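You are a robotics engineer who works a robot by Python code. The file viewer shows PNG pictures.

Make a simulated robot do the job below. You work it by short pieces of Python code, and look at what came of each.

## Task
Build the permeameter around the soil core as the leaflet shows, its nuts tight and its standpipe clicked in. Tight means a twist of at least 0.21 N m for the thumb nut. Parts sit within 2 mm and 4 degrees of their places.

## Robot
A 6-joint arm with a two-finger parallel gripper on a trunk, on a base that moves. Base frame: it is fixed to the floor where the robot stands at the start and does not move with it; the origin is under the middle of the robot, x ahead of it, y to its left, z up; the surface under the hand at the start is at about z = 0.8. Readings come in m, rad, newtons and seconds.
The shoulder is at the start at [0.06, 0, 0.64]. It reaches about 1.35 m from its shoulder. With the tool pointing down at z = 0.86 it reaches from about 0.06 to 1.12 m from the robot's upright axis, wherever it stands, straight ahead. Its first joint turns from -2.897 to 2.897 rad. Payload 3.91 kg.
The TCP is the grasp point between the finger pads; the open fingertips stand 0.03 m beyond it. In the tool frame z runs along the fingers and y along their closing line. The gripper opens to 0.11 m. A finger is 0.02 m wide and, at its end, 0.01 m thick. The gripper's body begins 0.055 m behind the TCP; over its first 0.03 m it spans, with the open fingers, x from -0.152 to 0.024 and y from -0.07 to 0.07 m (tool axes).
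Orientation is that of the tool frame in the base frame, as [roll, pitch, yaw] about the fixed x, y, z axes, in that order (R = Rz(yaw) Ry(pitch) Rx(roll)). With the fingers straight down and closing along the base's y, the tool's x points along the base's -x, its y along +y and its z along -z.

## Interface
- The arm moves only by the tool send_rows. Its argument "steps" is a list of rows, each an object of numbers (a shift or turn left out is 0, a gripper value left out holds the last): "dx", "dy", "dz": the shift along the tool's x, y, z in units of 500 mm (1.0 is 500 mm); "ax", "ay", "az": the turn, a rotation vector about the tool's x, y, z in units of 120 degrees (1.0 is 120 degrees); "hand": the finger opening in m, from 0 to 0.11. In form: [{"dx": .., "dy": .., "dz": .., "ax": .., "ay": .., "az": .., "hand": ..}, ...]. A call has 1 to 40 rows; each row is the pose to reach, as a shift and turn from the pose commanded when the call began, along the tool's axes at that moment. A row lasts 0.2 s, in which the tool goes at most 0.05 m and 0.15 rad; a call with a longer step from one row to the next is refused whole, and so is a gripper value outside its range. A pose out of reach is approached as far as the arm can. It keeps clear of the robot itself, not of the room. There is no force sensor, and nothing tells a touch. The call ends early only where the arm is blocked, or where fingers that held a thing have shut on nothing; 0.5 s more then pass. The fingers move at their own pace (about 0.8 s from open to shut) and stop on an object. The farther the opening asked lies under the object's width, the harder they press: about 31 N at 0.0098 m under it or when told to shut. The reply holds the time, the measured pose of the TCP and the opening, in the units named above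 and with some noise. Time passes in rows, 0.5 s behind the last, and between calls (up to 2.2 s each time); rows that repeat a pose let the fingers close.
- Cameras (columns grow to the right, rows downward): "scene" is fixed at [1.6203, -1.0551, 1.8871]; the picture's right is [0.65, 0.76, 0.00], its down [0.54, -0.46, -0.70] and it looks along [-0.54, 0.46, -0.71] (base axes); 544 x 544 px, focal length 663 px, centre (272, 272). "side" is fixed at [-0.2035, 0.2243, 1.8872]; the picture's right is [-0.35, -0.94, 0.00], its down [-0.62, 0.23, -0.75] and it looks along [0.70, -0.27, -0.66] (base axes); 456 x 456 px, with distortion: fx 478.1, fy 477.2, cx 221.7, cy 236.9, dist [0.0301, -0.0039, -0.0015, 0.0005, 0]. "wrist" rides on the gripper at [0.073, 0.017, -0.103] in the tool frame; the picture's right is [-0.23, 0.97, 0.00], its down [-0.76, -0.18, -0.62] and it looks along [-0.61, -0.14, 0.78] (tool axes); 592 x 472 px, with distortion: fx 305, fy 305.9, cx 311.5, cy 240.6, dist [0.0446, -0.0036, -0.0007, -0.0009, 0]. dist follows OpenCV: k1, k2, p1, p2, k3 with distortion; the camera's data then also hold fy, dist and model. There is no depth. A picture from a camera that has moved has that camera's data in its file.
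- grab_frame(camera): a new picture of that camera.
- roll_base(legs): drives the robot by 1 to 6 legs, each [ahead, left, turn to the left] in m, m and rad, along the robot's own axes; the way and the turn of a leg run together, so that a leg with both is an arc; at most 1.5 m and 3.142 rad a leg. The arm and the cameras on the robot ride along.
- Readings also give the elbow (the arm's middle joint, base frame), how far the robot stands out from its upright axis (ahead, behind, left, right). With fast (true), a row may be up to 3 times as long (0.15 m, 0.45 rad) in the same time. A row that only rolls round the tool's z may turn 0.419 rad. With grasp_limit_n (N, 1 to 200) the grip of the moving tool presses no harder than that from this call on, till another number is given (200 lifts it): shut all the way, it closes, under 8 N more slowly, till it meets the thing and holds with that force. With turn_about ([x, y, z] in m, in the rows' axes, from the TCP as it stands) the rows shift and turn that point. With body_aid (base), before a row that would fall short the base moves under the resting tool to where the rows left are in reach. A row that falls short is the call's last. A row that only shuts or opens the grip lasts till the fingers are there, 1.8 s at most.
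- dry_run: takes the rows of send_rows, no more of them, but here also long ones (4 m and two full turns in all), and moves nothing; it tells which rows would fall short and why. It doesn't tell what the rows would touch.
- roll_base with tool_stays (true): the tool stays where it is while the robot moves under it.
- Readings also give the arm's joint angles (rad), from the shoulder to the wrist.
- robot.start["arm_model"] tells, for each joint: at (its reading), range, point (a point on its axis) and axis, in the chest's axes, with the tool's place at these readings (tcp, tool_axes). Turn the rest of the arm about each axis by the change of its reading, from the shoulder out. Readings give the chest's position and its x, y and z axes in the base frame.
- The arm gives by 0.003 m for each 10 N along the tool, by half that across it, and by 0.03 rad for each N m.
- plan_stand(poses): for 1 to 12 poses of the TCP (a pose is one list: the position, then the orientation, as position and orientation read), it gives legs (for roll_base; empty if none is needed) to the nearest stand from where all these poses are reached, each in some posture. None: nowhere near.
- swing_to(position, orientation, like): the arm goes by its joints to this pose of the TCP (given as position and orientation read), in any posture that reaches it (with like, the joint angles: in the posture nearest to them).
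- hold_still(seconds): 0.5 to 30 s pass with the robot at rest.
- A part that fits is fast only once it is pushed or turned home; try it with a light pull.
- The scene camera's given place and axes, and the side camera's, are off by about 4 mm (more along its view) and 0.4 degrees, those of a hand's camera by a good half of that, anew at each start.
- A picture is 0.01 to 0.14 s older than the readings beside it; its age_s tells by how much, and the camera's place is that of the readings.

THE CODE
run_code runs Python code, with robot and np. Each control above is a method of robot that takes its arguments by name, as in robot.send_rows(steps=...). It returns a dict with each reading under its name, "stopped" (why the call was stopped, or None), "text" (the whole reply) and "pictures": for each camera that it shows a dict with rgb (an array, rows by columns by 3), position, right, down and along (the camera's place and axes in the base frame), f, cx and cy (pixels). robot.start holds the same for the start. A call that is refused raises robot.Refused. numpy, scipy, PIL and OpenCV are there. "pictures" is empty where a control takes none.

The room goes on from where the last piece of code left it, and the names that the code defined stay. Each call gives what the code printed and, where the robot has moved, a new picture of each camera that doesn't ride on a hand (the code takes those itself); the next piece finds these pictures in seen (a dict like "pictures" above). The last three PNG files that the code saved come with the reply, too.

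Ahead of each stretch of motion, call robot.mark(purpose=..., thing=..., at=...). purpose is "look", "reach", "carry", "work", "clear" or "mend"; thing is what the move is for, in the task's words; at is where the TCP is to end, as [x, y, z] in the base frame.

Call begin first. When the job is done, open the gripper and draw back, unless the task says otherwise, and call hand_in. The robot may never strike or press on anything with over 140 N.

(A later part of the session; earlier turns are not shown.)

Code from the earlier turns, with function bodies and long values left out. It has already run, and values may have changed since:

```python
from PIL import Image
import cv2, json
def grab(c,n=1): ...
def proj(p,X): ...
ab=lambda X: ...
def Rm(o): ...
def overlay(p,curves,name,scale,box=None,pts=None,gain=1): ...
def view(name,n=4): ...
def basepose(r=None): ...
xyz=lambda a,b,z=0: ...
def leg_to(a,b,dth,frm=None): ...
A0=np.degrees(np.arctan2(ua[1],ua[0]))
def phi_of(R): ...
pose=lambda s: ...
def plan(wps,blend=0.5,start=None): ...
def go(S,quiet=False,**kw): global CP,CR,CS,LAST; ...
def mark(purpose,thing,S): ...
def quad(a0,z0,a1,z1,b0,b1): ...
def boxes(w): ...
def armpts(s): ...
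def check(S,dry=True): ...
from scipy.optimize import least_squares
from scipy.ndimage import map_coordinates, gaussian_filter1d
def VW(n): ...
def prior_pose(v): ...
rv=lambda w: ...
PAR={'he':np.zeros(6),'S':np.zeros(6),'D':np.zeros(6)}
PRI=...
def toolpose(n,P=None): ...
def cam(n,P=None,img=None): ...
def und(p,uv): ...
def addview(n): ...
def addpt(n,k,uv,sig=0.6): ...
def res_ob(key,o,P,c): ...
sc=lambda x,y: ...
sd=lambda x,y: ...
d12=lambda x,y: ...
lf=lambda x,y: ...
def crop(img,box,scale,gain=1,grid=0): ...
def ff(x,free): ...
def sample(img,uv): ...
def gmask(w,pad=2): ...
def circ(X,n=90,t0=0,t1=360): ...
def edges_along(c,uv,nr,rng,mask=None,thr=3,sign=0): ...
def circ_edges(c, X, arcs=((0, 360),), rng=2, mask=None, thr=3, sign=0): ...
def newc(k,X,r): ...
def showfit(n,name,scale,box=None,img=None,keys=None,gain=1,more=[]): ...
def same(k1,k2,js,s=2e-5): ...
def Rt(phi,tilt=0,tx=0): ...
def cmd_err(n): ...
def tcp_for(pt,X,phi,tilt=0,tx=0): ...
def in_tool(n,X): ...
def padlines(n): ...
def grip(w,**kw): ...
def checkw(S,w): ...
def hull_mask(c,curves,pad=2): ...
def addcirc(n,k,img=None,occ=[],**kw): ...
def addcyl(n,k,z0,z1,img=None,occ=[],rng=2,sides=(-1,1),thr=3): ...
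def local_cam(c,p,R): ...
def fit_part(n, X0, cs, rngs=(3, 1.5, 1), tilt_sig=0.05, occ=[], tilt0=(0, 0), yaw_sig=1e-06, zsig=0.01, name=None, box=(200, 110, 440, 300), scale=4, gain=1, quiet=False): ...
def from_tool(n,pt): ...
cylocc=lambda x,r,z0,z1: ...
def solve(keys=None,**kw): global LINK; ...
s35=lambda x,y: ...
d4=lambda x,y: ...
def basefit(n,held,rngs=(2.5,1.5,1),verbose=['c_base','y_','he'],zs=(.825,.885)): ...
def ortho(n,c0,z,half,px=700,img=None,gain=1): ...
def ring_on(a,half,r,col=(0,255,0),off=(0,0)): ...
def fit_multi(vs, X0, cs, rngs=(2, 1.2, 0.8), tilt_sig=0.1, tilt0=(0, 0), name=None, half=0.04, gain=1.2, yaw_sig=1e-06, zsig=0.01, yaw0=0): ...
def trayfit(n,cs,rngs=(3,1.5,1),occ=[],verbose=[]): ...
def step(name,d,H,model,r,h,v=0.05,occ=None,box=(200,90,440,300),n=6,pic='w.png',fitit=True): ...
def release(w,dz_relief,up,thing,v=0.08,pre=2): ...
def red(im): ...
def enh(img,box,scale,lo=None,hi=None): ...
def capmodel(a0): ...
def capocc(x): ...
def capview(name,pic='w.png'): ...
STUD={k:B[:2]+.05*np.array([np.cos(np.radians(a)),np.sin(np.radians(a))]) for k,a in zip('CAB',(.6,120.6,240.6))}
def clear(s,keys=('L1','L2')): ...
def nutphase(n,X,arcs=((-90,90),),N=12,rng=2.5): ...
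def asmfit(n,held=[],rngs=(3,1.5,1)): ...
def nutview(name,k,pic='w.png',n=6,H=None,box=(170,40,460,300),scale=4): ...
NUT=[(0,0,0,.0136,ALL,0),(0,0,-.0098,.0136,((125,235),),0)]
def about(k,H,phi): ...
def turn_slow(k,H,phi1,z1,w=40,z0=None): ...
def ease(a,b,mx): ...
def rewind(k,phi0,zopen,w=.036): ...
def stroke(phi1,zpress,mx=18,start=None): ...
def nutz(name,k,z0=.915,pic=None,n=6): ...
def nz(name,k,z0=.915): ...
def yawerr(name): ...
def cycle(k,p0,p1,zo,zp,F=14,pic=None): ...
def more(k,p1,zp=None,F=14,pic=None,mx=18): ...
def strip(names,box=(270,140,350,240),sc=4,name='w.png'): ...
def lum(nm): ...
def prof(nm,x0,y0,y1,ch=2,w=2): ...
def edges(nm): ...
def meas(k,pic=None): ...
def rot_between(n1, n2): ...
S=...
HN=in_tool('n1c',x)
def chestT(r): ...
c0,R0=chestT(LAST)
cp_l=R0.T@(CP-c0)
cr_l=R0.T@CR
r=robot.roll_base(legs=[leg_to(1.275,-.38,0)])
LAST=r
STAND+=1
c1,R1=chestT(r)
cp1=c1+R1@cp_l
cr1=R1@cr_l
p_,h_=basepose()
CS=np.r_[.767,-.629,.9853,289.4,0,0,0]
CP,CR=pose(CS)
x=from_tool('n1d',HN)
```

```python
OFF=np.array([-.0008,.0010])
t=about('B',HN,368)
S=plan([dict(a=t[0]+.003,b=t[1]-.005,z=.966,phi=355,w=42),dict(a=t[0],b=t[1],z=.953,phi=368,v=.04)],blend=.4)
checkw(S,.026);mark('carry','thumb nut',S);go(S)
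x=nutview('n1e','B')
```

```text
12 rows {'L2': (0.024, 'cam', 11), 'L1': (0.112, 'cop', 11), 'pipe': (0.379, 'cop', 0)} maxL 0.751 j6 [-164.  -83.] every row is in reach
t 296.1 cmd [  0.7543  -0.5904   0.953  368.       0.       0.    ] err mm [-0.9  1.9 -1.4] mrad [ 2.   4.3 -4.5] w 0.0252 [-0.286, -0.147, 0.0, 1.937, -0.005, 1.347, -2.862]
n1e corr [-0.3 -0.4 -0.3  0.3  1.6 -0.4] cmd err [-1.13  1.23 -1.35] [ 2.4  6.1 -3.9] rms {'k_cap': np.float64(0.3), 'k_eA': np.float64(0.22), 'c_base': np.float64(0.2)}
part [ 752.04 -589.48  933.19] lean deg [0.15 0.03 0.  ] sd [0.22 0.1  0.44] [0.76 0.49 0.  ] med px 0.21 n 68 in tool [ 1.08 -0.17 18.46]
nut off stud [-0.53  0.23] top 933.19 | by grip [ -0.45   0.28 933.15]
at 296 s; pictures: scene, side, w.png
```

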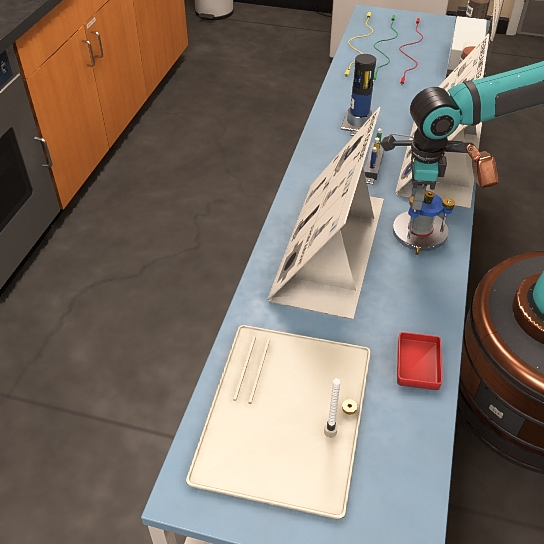

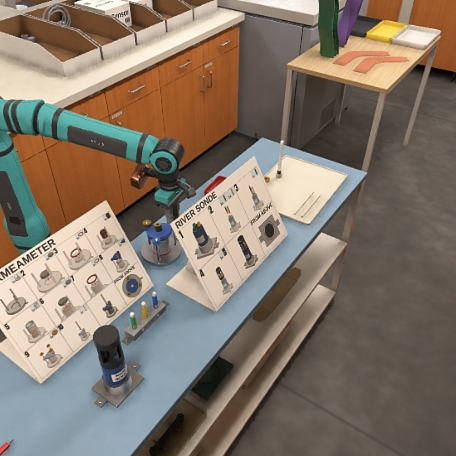

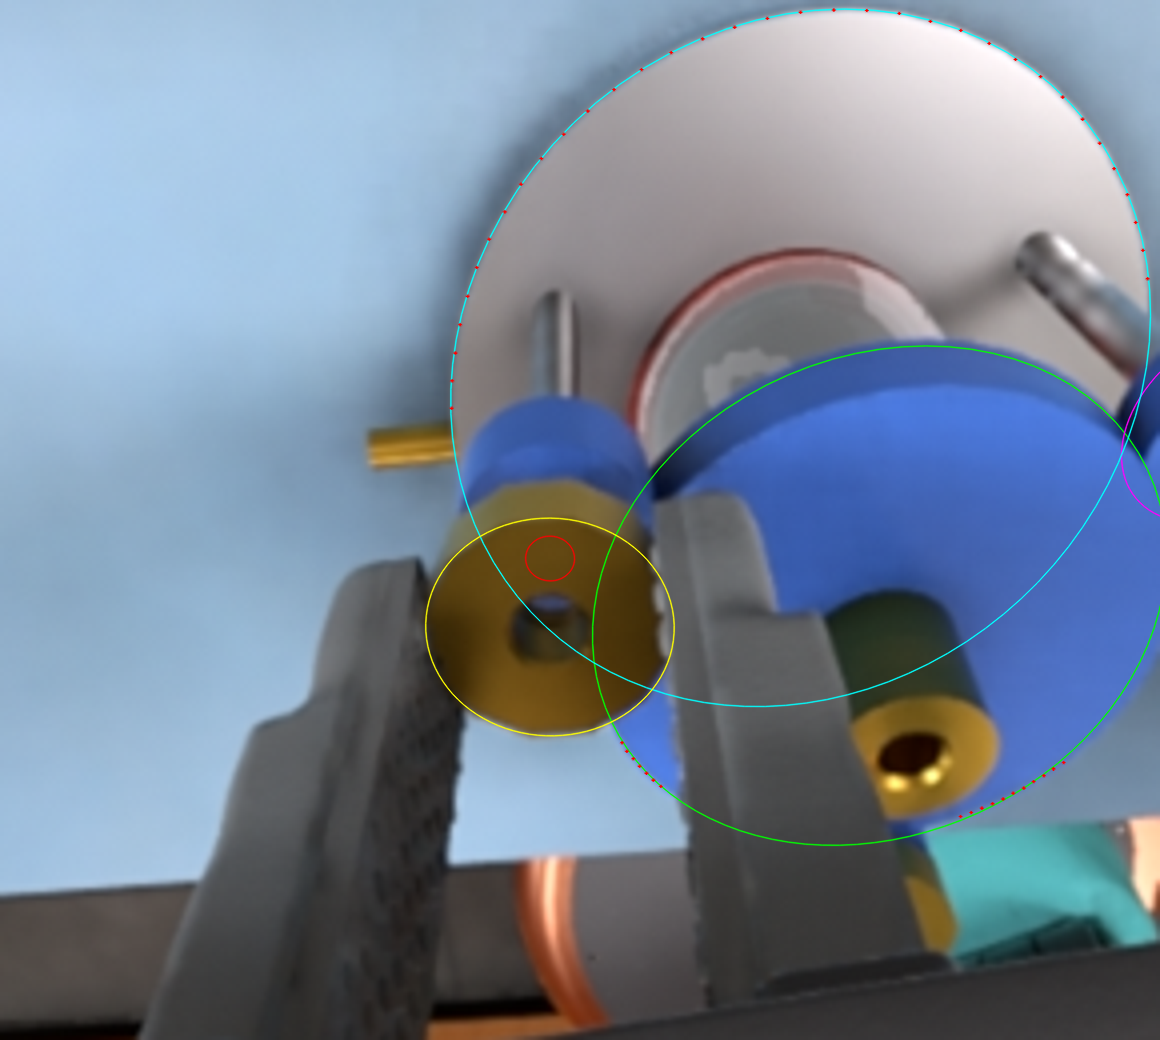

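```python
CS[2]-=.002;CS[3]-=.1;CP,CR=pose(CS)   # bookkeeping of the commanded pose after the roll
OFF=np.array([-.0012,.0012]);t=about('B',HN,368)
S=plan([dict(a=t[0],b=t[1],z=.947,v=.02),dict(z=.9335,v=.02)],blend=.3);mark('carry','thumb nut',S);go(S)
x=nutview('n1f','B')
```

```text
t 297.5 cmd [  0.7547  -0.5906   0.9335 367.9      0.       0.    ] err mm [-1.3  0.2  5.1] mrad [ 4.3  2.6 -2.7] w 0.0252 [-0.288, -0.141, 0.0, 1.958, -0.005, 1.321, -2.859]
n1f corr [-0.2  0.4  0.1 -0.8  0.8  0.1] cmd err [-1.39  0.91  5.26] [ 3.   3.  -2.3] rms {'k_cap': np.float64(0.49), 'k_cpl': np.float64(0.54), 'c_base': np.float64(0.15)}
part [ 752.36 -589.94  920.07] lean deg [ 0.2  -0.36  0.  ] sd [0.23 0.11 0.44] [0.76 0.5  0.  ] med px 0.22 n 68 in tool [ 0.95 -0.14 18.69]
nut off stud [-0.2  -0.23] top 920.07 | by grip [ -0.24  -0.23 920.26]
at 297 s; pictures: scene, side, w.png
```

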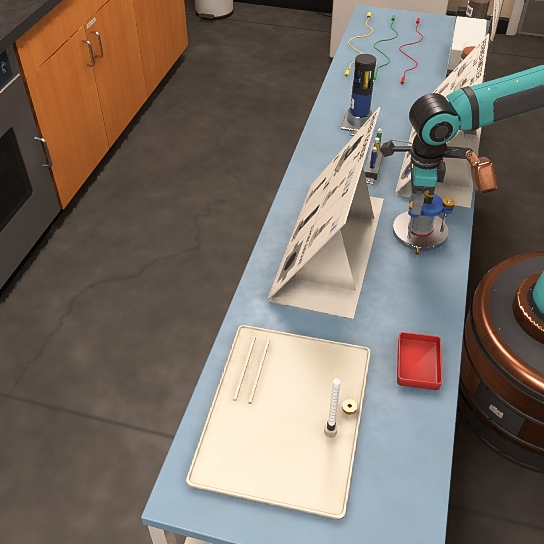

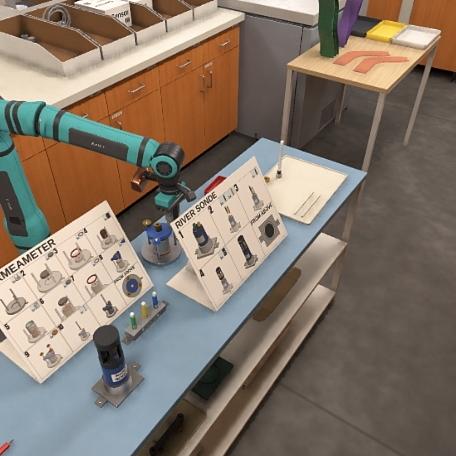

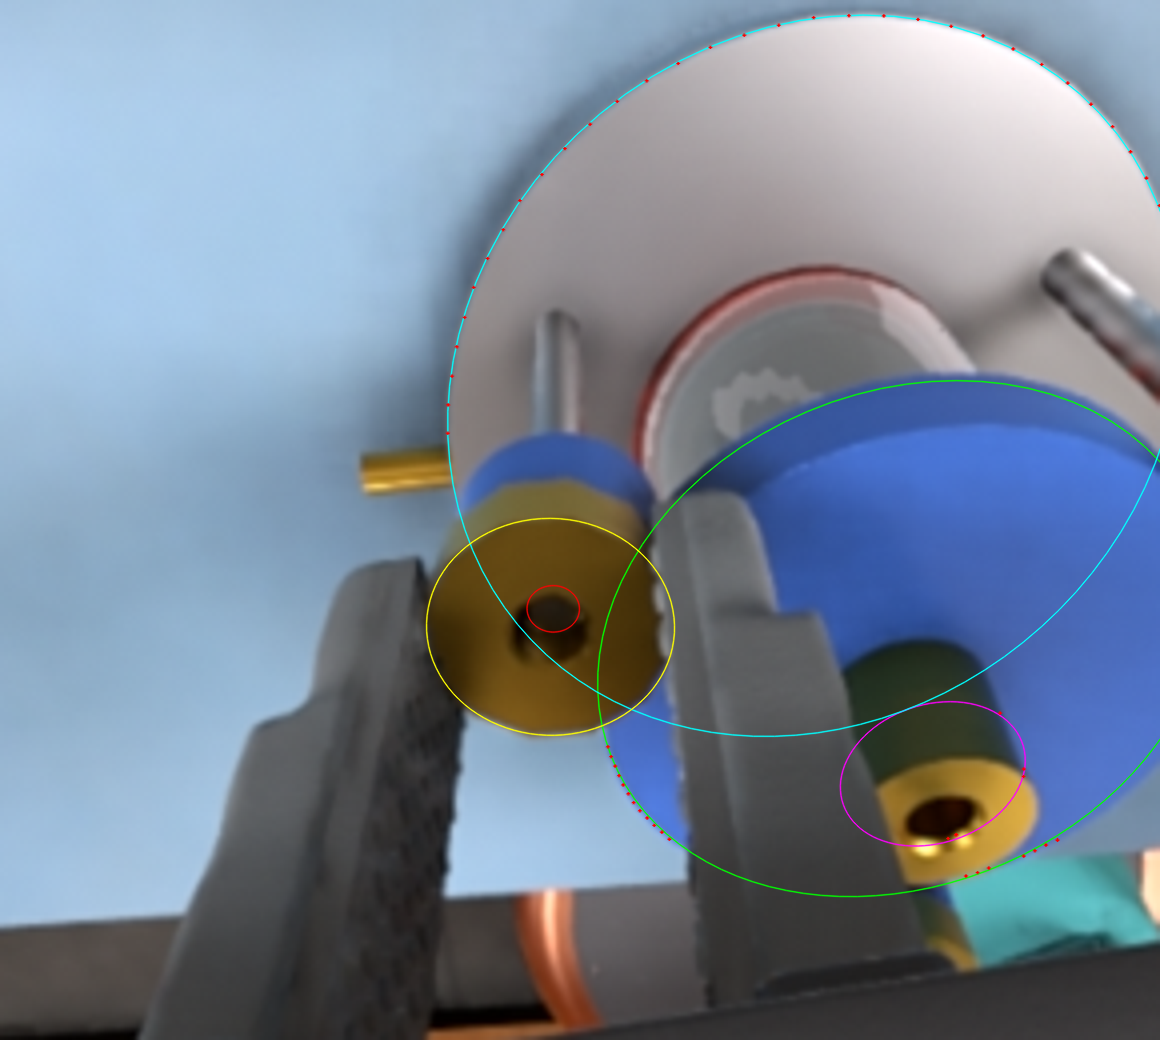

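```python
print(PAR['k_cpl'],PAR['k_cap'])
S=plan([dict(z=.929,v=.02)],blend=.3);go(S)
x=nutview('n1g','B')
```

```text
[ 0.7769 -0.5462  0.9199  0.0109  0.    ] [ 0.7769 -0.5462  0.898   0.0399  0.    ]
t 298.2 cmd [  0.7547  -0.5906   0.929  367.9      0.       0.    ] err mm [-1.2  0.2  9.1] mrad [ 3.9  5.6 -2.7] w 0.0253 [-0.288, -0.141, 0.0, 1.96, -0.007, 1.318, -2.859]
n1g corr [-0.   0.2 -0.6  0.4  1.6 -0.5] cmd err [-1.14  0.76  8.54] [ 3.7  6.5 -2.9] rms {'k_cap': np.float64(0.34), 'k_eA': np.float64(0.33), 'c_base': np.float64(0.19)}
part [ 752.66 -590.12  918.87] lean deg [0.39 0.08 0.  ] sd [0.22 0.1  0.45] [0.75 0.5  0.  ] med px 0.22 n 69 in tool [ 0.85 -0.2  18.67]
nut off stud [ 0.09 -0.41] top 918.87 | by grip [ -0.06  -0.37 919.04]
at 298 s; pictures: scene, side, w.png
```

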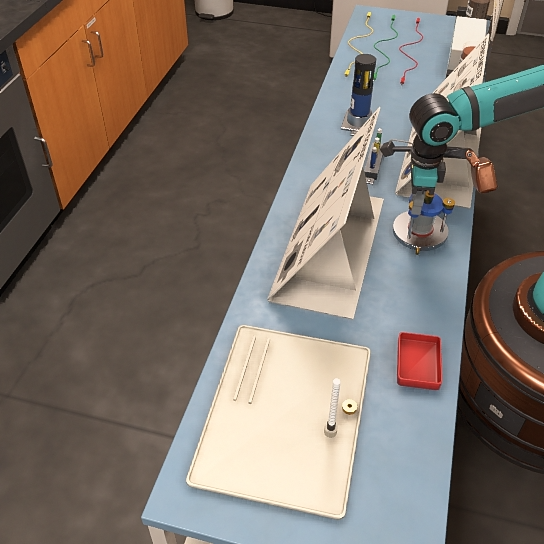

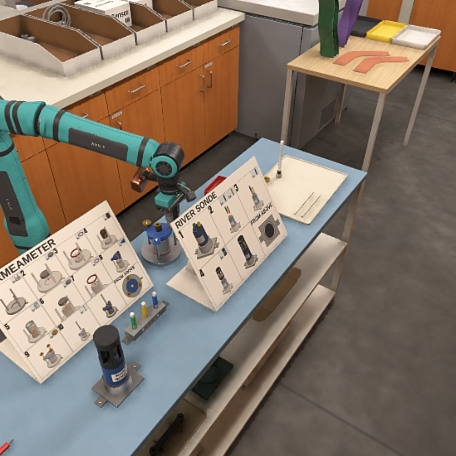

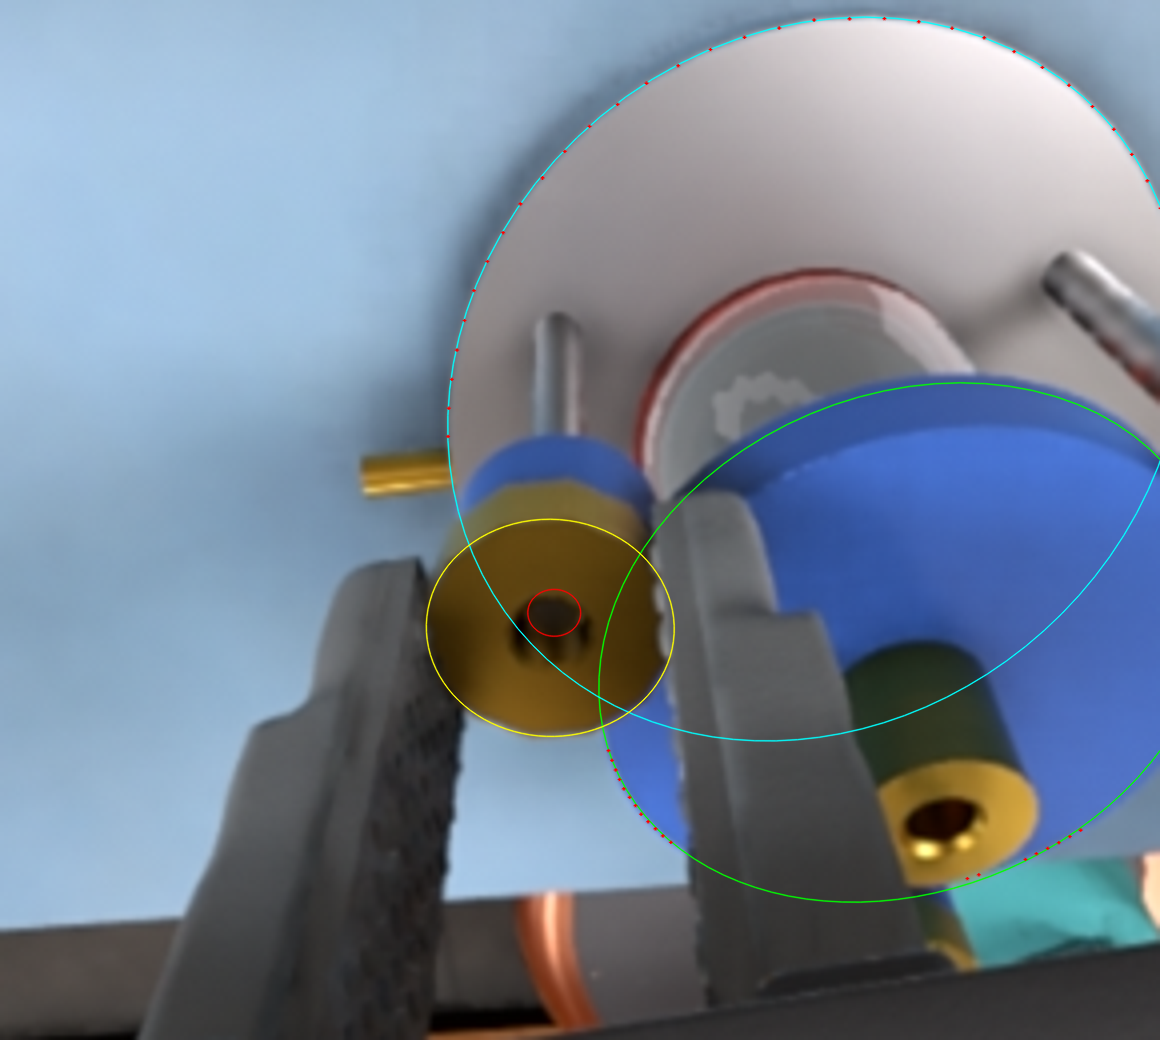

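```python
HN=np.array([.0009,-.00015,.0186])
S=turn_slow('B',HN,248,.9335,w=60,z0=.9335);check(S);mark('work','thumb nut',S);go(S)
x=nutview('n1h','B')
```

```text
12 rows {'L2': (0.025, 'cam', 0), 'L1': (0.075, 'cam', 9), 'pipe': (0.397, 'cop', 11)} maxL 0.711 j6 [-160.  -44.] every row is in reach
t 301.2 cmd [  0.7536  -0.5918   0.9335 248.       0.       0.    ] err mm [-1.1 -0.2  4.2] mrad [3.  4.8 5.8] w 0.0252 [-0.29, -0.138, 0.0, 1.957, -0.005, 1.319, -0.773]
n1h corr [-0.4 -0.  -1.1 -1.8 -1.8  1. ] cmd err [-1.62  0.43  3.45] [1.3 3.2 4.2] rms {'k_cap': np.float64(0.32), 'k_eA': np.float64(0.63), 'c_base': np.float64(0.31)}
part [ 751.79 -591.08  918.24] lean deg [ 1.04 -0.61 -0.  ] sd [0.18 0.22 0.49] [0.62 0.7  0.  ] med px 0.24 n 64 in tool [ 0.21 -0.19 18.72]
nut off stud [-0.78 -1.37] top 918.24 | by grip [ -0.49  -0.75 918.36]
at 301 s; pictures: scene, side, w.png
```

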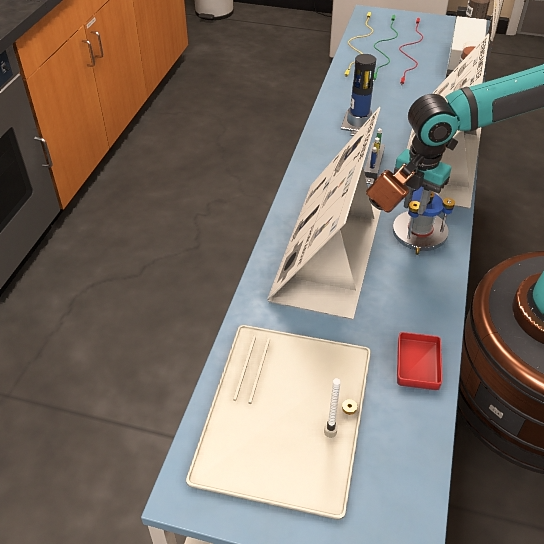

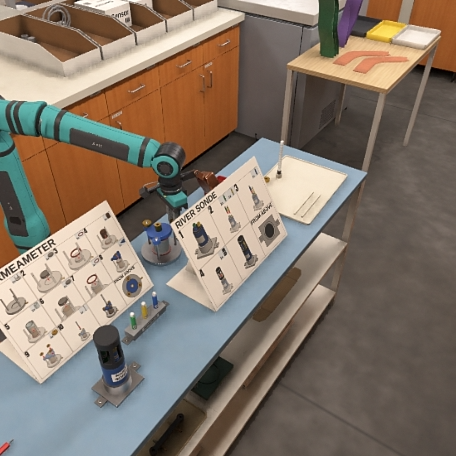

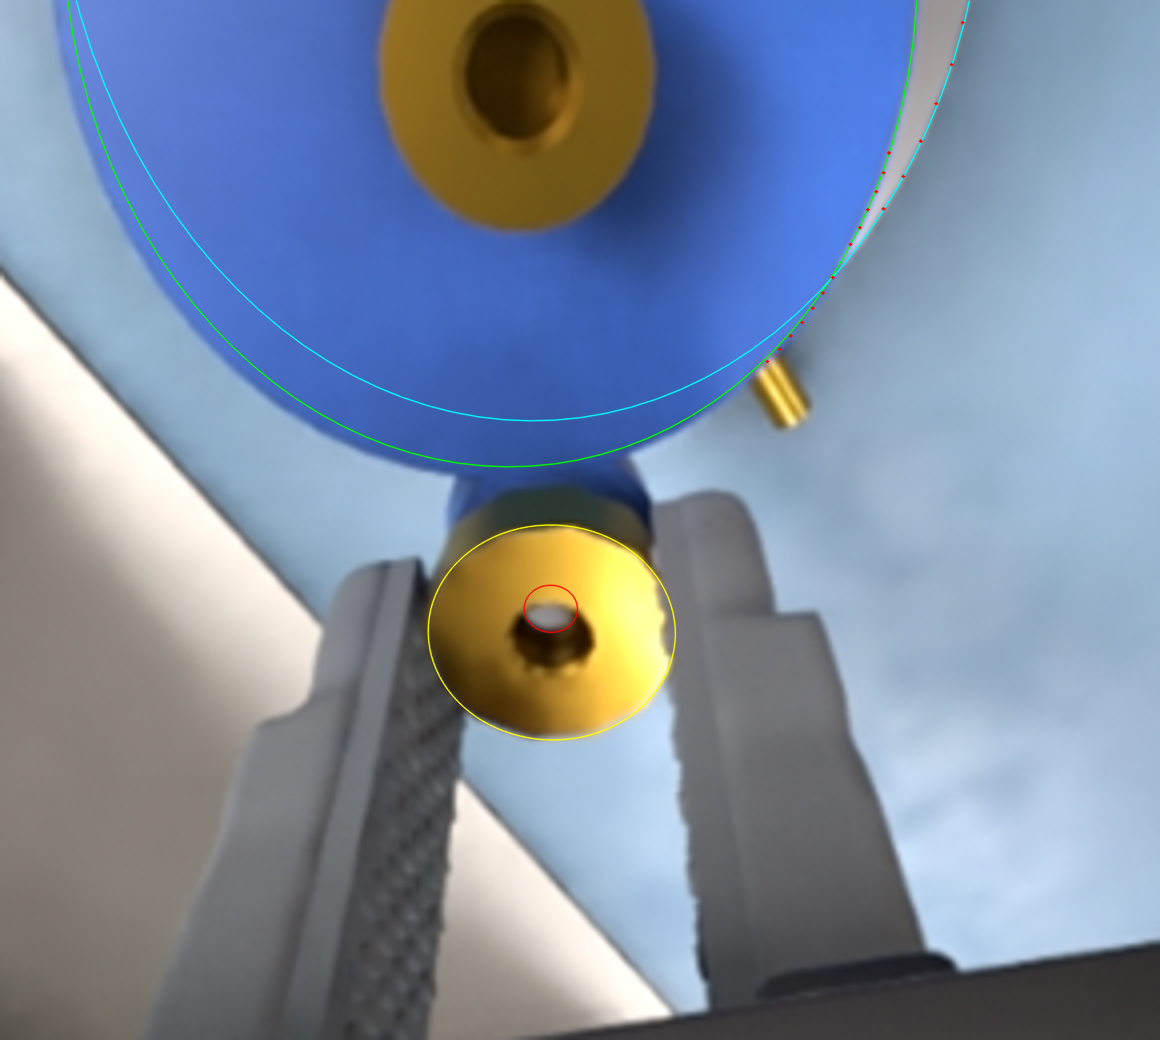

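```python
g=grab('scene',10);c=cam('S',img=g);g2=grab('side',10);c2=cam('D',img=g2)
cs=[circ(PAR['k_cap']),circ(PAR['k_cpl']),circ(PAR['k_eA']),circ(PAR['k_eB']),circ(PAR['k_eC'])]
a1=overlay(c,cs,None,9,(385,180,465,260));a2=overlay(c2,cs,None,9,(120,195,200,275))
b1=overlay(c,[],None,9,(385,180,465,260));b2=overlay(c2,[],None,9,(120,195,200,275))
Image.fromarray(np.vstack([np.hstack([a1,a2]),np.hstack([b1,b2])])).save('w.png')
Image.fromarray(np.vstack([np.hstack([overlay(cam(n),cs,None,2.5,(200,30,540,300),gain=1.3) for n in ns]) for ns in (('n1e','t16'),('t2','t10'))])).save('w2.png')
```

```text
at 301 s; pictures: w.png, w2.png
```

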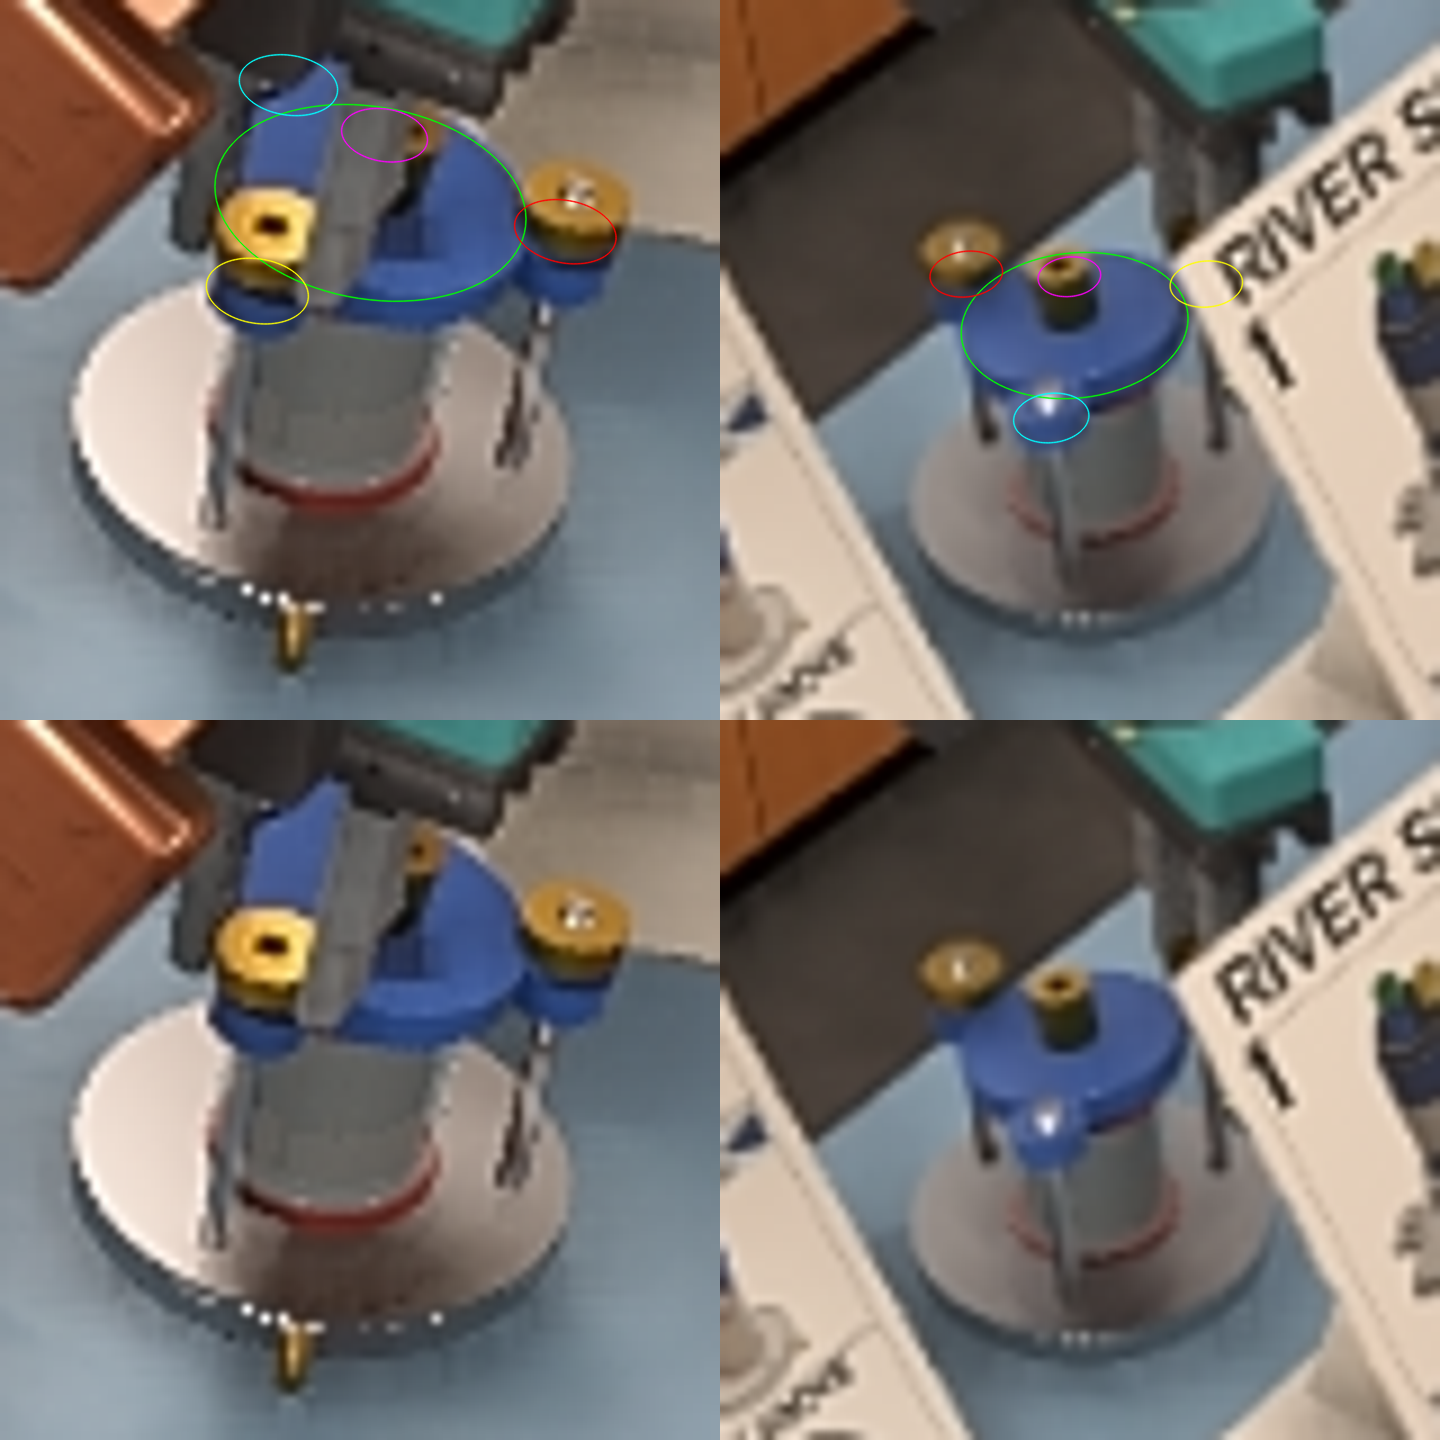

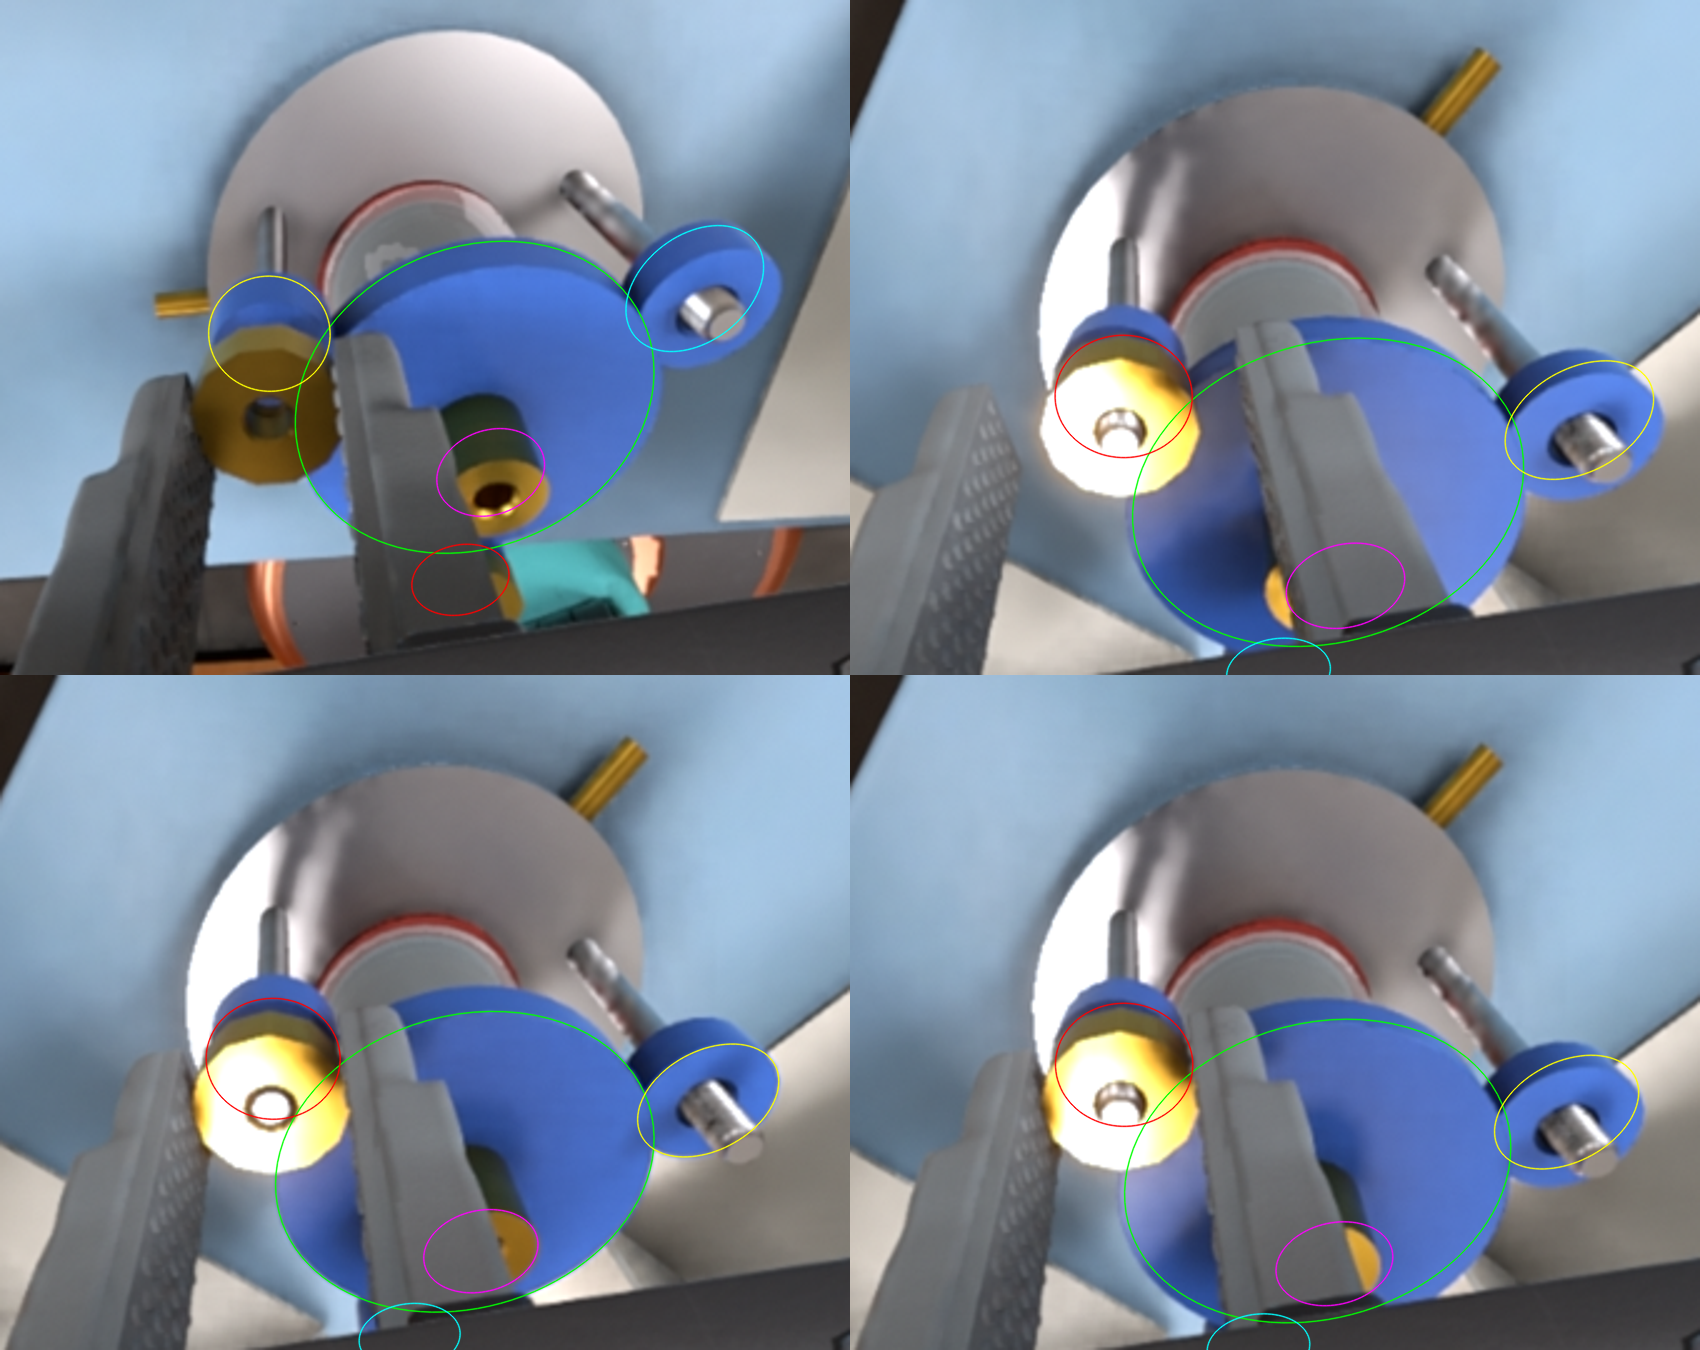

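```python
print({k:PAR[k] for k in ('k_eA','k_eB','k_eC','c_base')})
ims=[]
for nm in ['t1','t2','t3','t4','t5','t6','t8','t10']:
    im=VW(nm)['img']['rgb'];c=np.clip(np.asarray(im,float)[105:245,400:535],0,255).astype(np.uint8)
    ims.append(cv2.resize(c,None,fx=3,fy=3,interpolation=cv2.INTER_CUBIC))
Image.fromarray(np.vstack([np.hstack(ims[:4]),np.hstack(ims[4:])])).save('w.png')
```

```text
{'k_eA': array([ 0.7515, -0.5031,  0.898 ,  0.0129,  0.    ]), 'k_eB': array([ 0.7522, -0.5897,  0.898 ,  0.0129,  0.    ]), 'k_eC': array([ 0.8268, -0.5459,  0.898 ,  0.0129,  0.    ]), 'c_base': array([ 0.7771, -0.5461,  0.8181,  0.066 , -0.001 ])}
at 301 s; pictures: w.png
```

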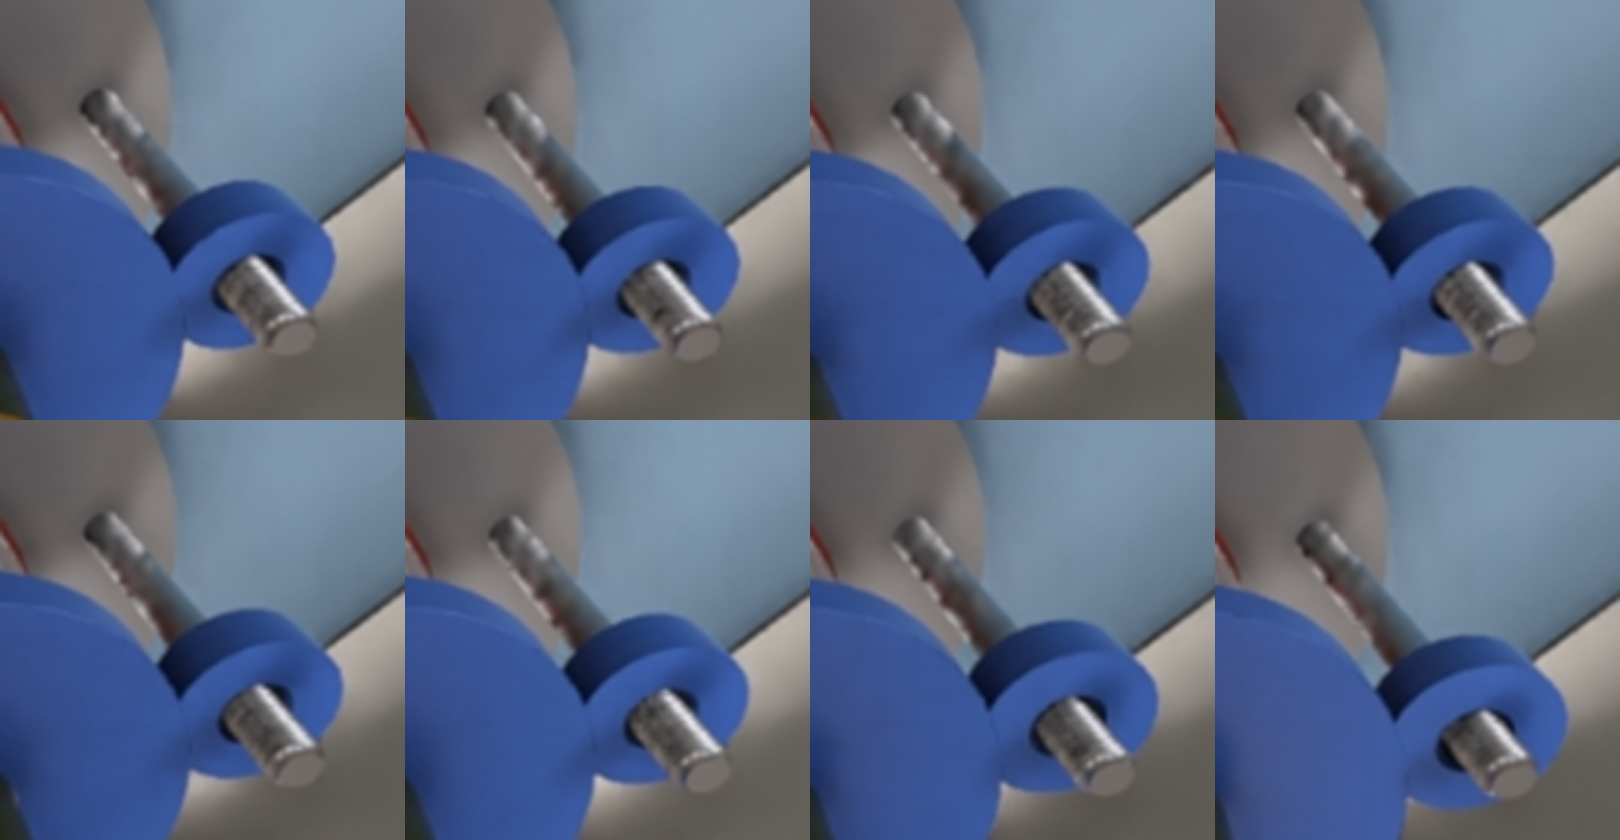

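```python
C0=np.array([.77685,-.5462,.898]);EAR={k:PAR['k_e'+k][:3]-C0 for k in 'ABC'}
def solids(q,nuts):
    # q: cap shift (3) and turn (3); nuts: {stud:(a,b,top z)}. each solid: centre of top, R, radius, height, name
    I=np.eye(3);R=rv(q[3:6]);o=C0+q[:3];L=[(np.array([.7771,-.5461,.8181]),I,.066,.012,'base'),(np.array([.7771,-.5461,.888]),I,.031,.07,'stack'),(o,R,.0399,.012,'disc'),(o+R@[0,0,.0219],R,.0109,.0219,'sock')]
    for k in 'ABC':
        L+=[(o+R@EAR[k],R,.0129,.012,'ear'+k),(np.r_[STUD[k],.9133],I,.004,.095,'stud'+k),(np.r_[STUD[k],.9143],I,.003,.001,'tip'+k)]
    for k,x in nuts.items(): L.append((np.array(x),I,.0137,.0098,'nut'+k))
    return L
def hidden(cp,X,L,eps=.0003):
    h=np.zeros(len(X),bool)
    for o,R,r,H,_ in L:
        p=(cp-o)@R;d=(X-cp)@R;a=(d[:,:2]**2).sum(1);b=d[:,:2]@p[:2];c=p[:2]@p[:2]-(r-eps)**2;D=b*b-a*c;s=np.sqrt(np.maximum(D,0))
        t0,t1=(-b-s)/a,(-b+s)/a;u0,u1=(-eps-p[2])/d[:,2],(-H+eps-p[2])/d[:,2]
        h|=(D>0)&(np.maximum(t0,np.minimum(u0,u1))<np.minimum(np.minimum(t1,np.maximum(u0,u1)),1))
    return h
def epts(L):
    X=[];T=[];N=[]
    for i,(o,R,r,H,nm) in enumerate(L):
        if nm[:4] in('stac','stud'):continue
        for z in ((0,) if nm[:3] in('bas','tip','soc') else (0,-H)):
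            t=np.linspace(0,2*np.pi,int(np.clip(r*4500,16,130)),endpoint=False)
            X.append(o+np.c_[r*np.cos(t),r*np.sin(t),0*t+z]@R.T);T.append(np.c_[-np.sin(t),np.cos(t),0*t]@R.T);N+=[i]*len(t)
    return np.concatenate(X),np.concatenate(T),np.array(N)
def tiltq(deg,dirn=0,piv=.029):
    u=np.array([np.cos(np.radians(dirn)),np.sin(np.radians(dirn)),0]);w=np.cross([0,0,1],u)*np.radians(deg)
    return np.r_[u[:2]*.009*np.radians(deg),piv*np.radians(deg),w]
def capfit(n,q0,nuts,rngs=(3,2,1.2,1),pic=None,box=(150,0,560,310),scale=3,quiet=False,held=None):
    addview(n);ks=list(nuts);x=np.r_[np.zeros(6),q0,np.ravel([np.r_[STUD[k],nuts[k]] for k in ks])];xi=x.copy()
    sig=np.r_[[.0006]*3,[.0015]*3,[.0006]*2,.003,[.06]*2,.01,np.ravel([[.0015 if k==held else .0003]*2+[.003] for k in ks])]
    def un(x):
        P=dict(he=PAR['he']);P['v:'+n]=x[:6];return cam(n,P),solids(x[6:12],{k:x[12+3*i:15+3*i] for i,k in enumerate(ks)})
    m=gmask(VW(n)['width'])
    for rng in rngs:
        c,L=un(x);X,T,N=epts(L);ok=((X-c['position'])@c['along']>.55*np.linalg.norm(X-c['position'],axis=1))
        for i in set(N):
            s=N==i;ok[s]&=~(hidden(c['position'],X[s],[L[i]],.0002)|hidden(c['position'],X[s],[l for j,l in enumerate(L) if j!=i and not(L[i][4][:3]=='tip' and l[4][-1]==L[i][4][-1] and l[4][:4]=='stud')],-.0005))
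        idx=np.where(ok)[0];uv=proj(c,X[idx]);tg=proj(c,X[idx]+T[idx]*1e-4)-uv;nr=np.c_[tg[:,1],-tg[:,0]];nr/=np.linalg.norm(nr,axis=1)[:,None]
        H,W=m.shape;g=(uv[:,0]>4)&(uv[:,0]<W-4)&(uv[:,1]>4)&(uv[:,1]<H-4);g&=m[np.clip(uv[:,1].astype(int),0,H-1),np.clip(uv[:,0].astype(int),0,W-1)]==0
        idx,uv,nr=idx[g],uv[g],nr[g];allv=idx
        s=np.arange(-rng-1.5,rng+1.51,0.1);pr=sample(c['rgb'],uv[:,None]+nr[:,None]*s[None,:,None]);d=np.linalg.norm(gaussian_filter1d(pr,6,axis=1,order=1,mode='nearest')*10,axis=2)[:,15:-15];s=s[15:-15]
        i=d.argmax(1);g=(i>0)&(i<len(s)-1)&(d.max(1)>3);E=(uv+nr*s[i][:,None])[g];idx,nr=idx[g],nr[g]
        def f(x):
            c,L=un(x);return ((proj(c,epts(L)[0][idx])-E)*nr).sum(1)
        def G(x):
            r=f(x);return np.r_[np.sign(r)*.5*np.sqrt(np.log1p((r/.5)**2))/.6,(x-xi)/sig]
        x=least_squares(G,x,x_scale=sig,max_nfev=12).x
    c,L=un(x);PAR['v:'+n]=x[:6];r=f(x);out={k:x[12+3*i:15+3*i] for i,k in enumerate(ks)};score=(np.abs(r)<.5).sum()/len(allv)
    if not quiet:
        print(n,'cap shift',np.round(x[6:9]*1000,1),'tilt deg',np.round(np.degrees(x[9:12]),1),'ears',{l[4][3]:round(float(l[0][2])*1000,1) for l in L if l[4][:3]=='ear'},'nuts',{k:round(float(v[2])*1000,2) for k,v in out.items()},'fit %.2f/%d'%(score,len(allv)),'cmd err',np.round(cmd_err(n)[0],1),np.round(cmd_err(n)[1],1))
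    if pic:
        a=overlay(c,[],None,scale,box,gain=1.3)
        for uv in (proj(c,epts(L)[0][allv])-box[:2])*scale-.5: cv2.circle(a,tuple(np.round(uv*16).astype(int).tolist()),18,(0,255,0),-1,cv2.LINE_AA,4)
        Image.fromarray(a).save(pic)
    return x[6:12],out,score
for nm,tl,z in (('t2',0,.9143),('t4',0,.913),('t5',0,.9125),('t6',0,.912),('t8',1.5,.9112),('t10',4.5,.9105),('t11',5.5,.9103),('t16',6.5,.9102)): capfit(nm,tiltq(tl),{'C':z},pic='w.png' if nm=='t16' else None)
for nm,z in (('n1e',.9332),('n1f',.92),('n1g',.919),('n1h',.919)): Q,_,_=capfit(nm,tiltq(6.5),{'C':.9102,'B':z},held='B',pic={'n1e':'w2.png','n1h':'w3.png'}.get(nm))
```

```text
t2 cap shift [-0.4  0.1 -0.6] tilt deg [-0.   0.2  0.2] ears {'A': 897.5, 'B': 897.6, 'C': 897.2} nuts {'C': 914.76} fit 0.86/352 cmd err [-0.2  1.1  1.9] [-1.9  1.1  2.3]
t4 cap shift [-0.2  0.1 -0.4] tilt deg [-0.   0.3  0.2] ears {'A': 897.7, 'B': 897.8, 'C': 897.4} nuts {'C': 913.58} fit 0.84/368 cmd err [-0.3  1.3  2.3] [-0.9  6.3  1.3]
t5 cap shift [-0.2  0.1 -0.3] tilt deg [-0.   0.3  0.2] ears {'A': 897.8, 'B': 897.8, 'C': 897.5} nuts {'C': 912.87} fit 0.84/367 cmd err [-0.4  1.2  2.3] [ 0.8  2.  -0.1]
t6 cap shift [-0.1  0.2 -0.3] tilt deg [-0.   0.6  0.3] ears {'A': 898.0, 'B': 898.0, 'C': 897.2} nuts {'C': 912.42} fit 0.83/362 cmd err [-0.3  1.2  1.5] [-1.9  0.5  4. ]
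t8 cap shift [0.6 0.3 1. ] tilt deg [0.2 3.3 0.8] ears {'A': 900.6, 'B': 900.3, 'C': 896.2} nuts {'C': 911.66} fit 0.83/355 cmd err [-0.3  1.2  1.2] [-0.7  3.1 -4.5]
t10 cap shift [0.8 0.8 2.6] tilt deg [0.  6.3 0.4] ears {'A': 903.4, 'B': 903.3, 'C': 895.0} nuts {'C': 910.97} fit 0.82/352 cmd err [-0.4  1.2  1.2] [-2.3  1.9  2.4]
t11 cap shift [0.8 0.7 3.1] tilt deg [0.  7.7 0.5] ears {'A': 904.5, 'B': 904.3, 'C': 894.3} nuts {'C': 910.73} fit 0.83/344 cmd err [-0.1  1.   1.3] [3.5 0.3 3.3]
t16 cap shift [1.1 0.8 3.5] tilt deg [-0.3  8.2  0.3] ears {'A': 904.9, 'B': 905.3, 'C': 894.4} nuts {'C': 910.57} fit 0.82/399 cmd err [-0.1  0.6  1. ] [-2.2 -1.3  1.9]
n1e cap shift [1.4 0.6 3.7] tilt deg [0.  7.9 0.3] ears {'A': 905.2, 'B': 905.0, 'C': 894.8} nuts {'C': 910.2, 'B': 933.24} fit 0.95/382 cmd err [-1.5  1.2 -0.4] [ 2.   4.9 -3.6]
n1f cap shift [1.3 0.5 3.9] tilt deg [-0.2  7.8  0.2] ears {'A': 905.3, 'B': 905.4, 'C': 895.1} nuts {'C': 910.2, 'B': 919.44} fit 0.90/353 cmd err [-1.5  0.6  5.3] [ 4.3  2.6 -2.4]
n1g cap shift [1.2 0.5 3.9] tilt deg [-0.1  7.7  0.3] ears {'A': 905.3, 'B': 905.3, 'C': 895.2} nuts {'C': 910.2, 'B': 918.98} fit 0.91/356 cmd err [-1.5  0.7  9.5] [ 3.6  5.3 -2.6]
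n1h cap shift [1.3 0.4 3.6] tilt deg [0.2 7.9 0.2] ears {'A': 905.3, 'B': 904.9, 'C': 894.8} nuts {'C': 912.16, 'B': 918.31} fit 0.88/227 cmd err [-1.4  0.5  4.5] [2.9 5.  3.3]
at 301 s; pictures: w.png, w2.png, w3.png
```

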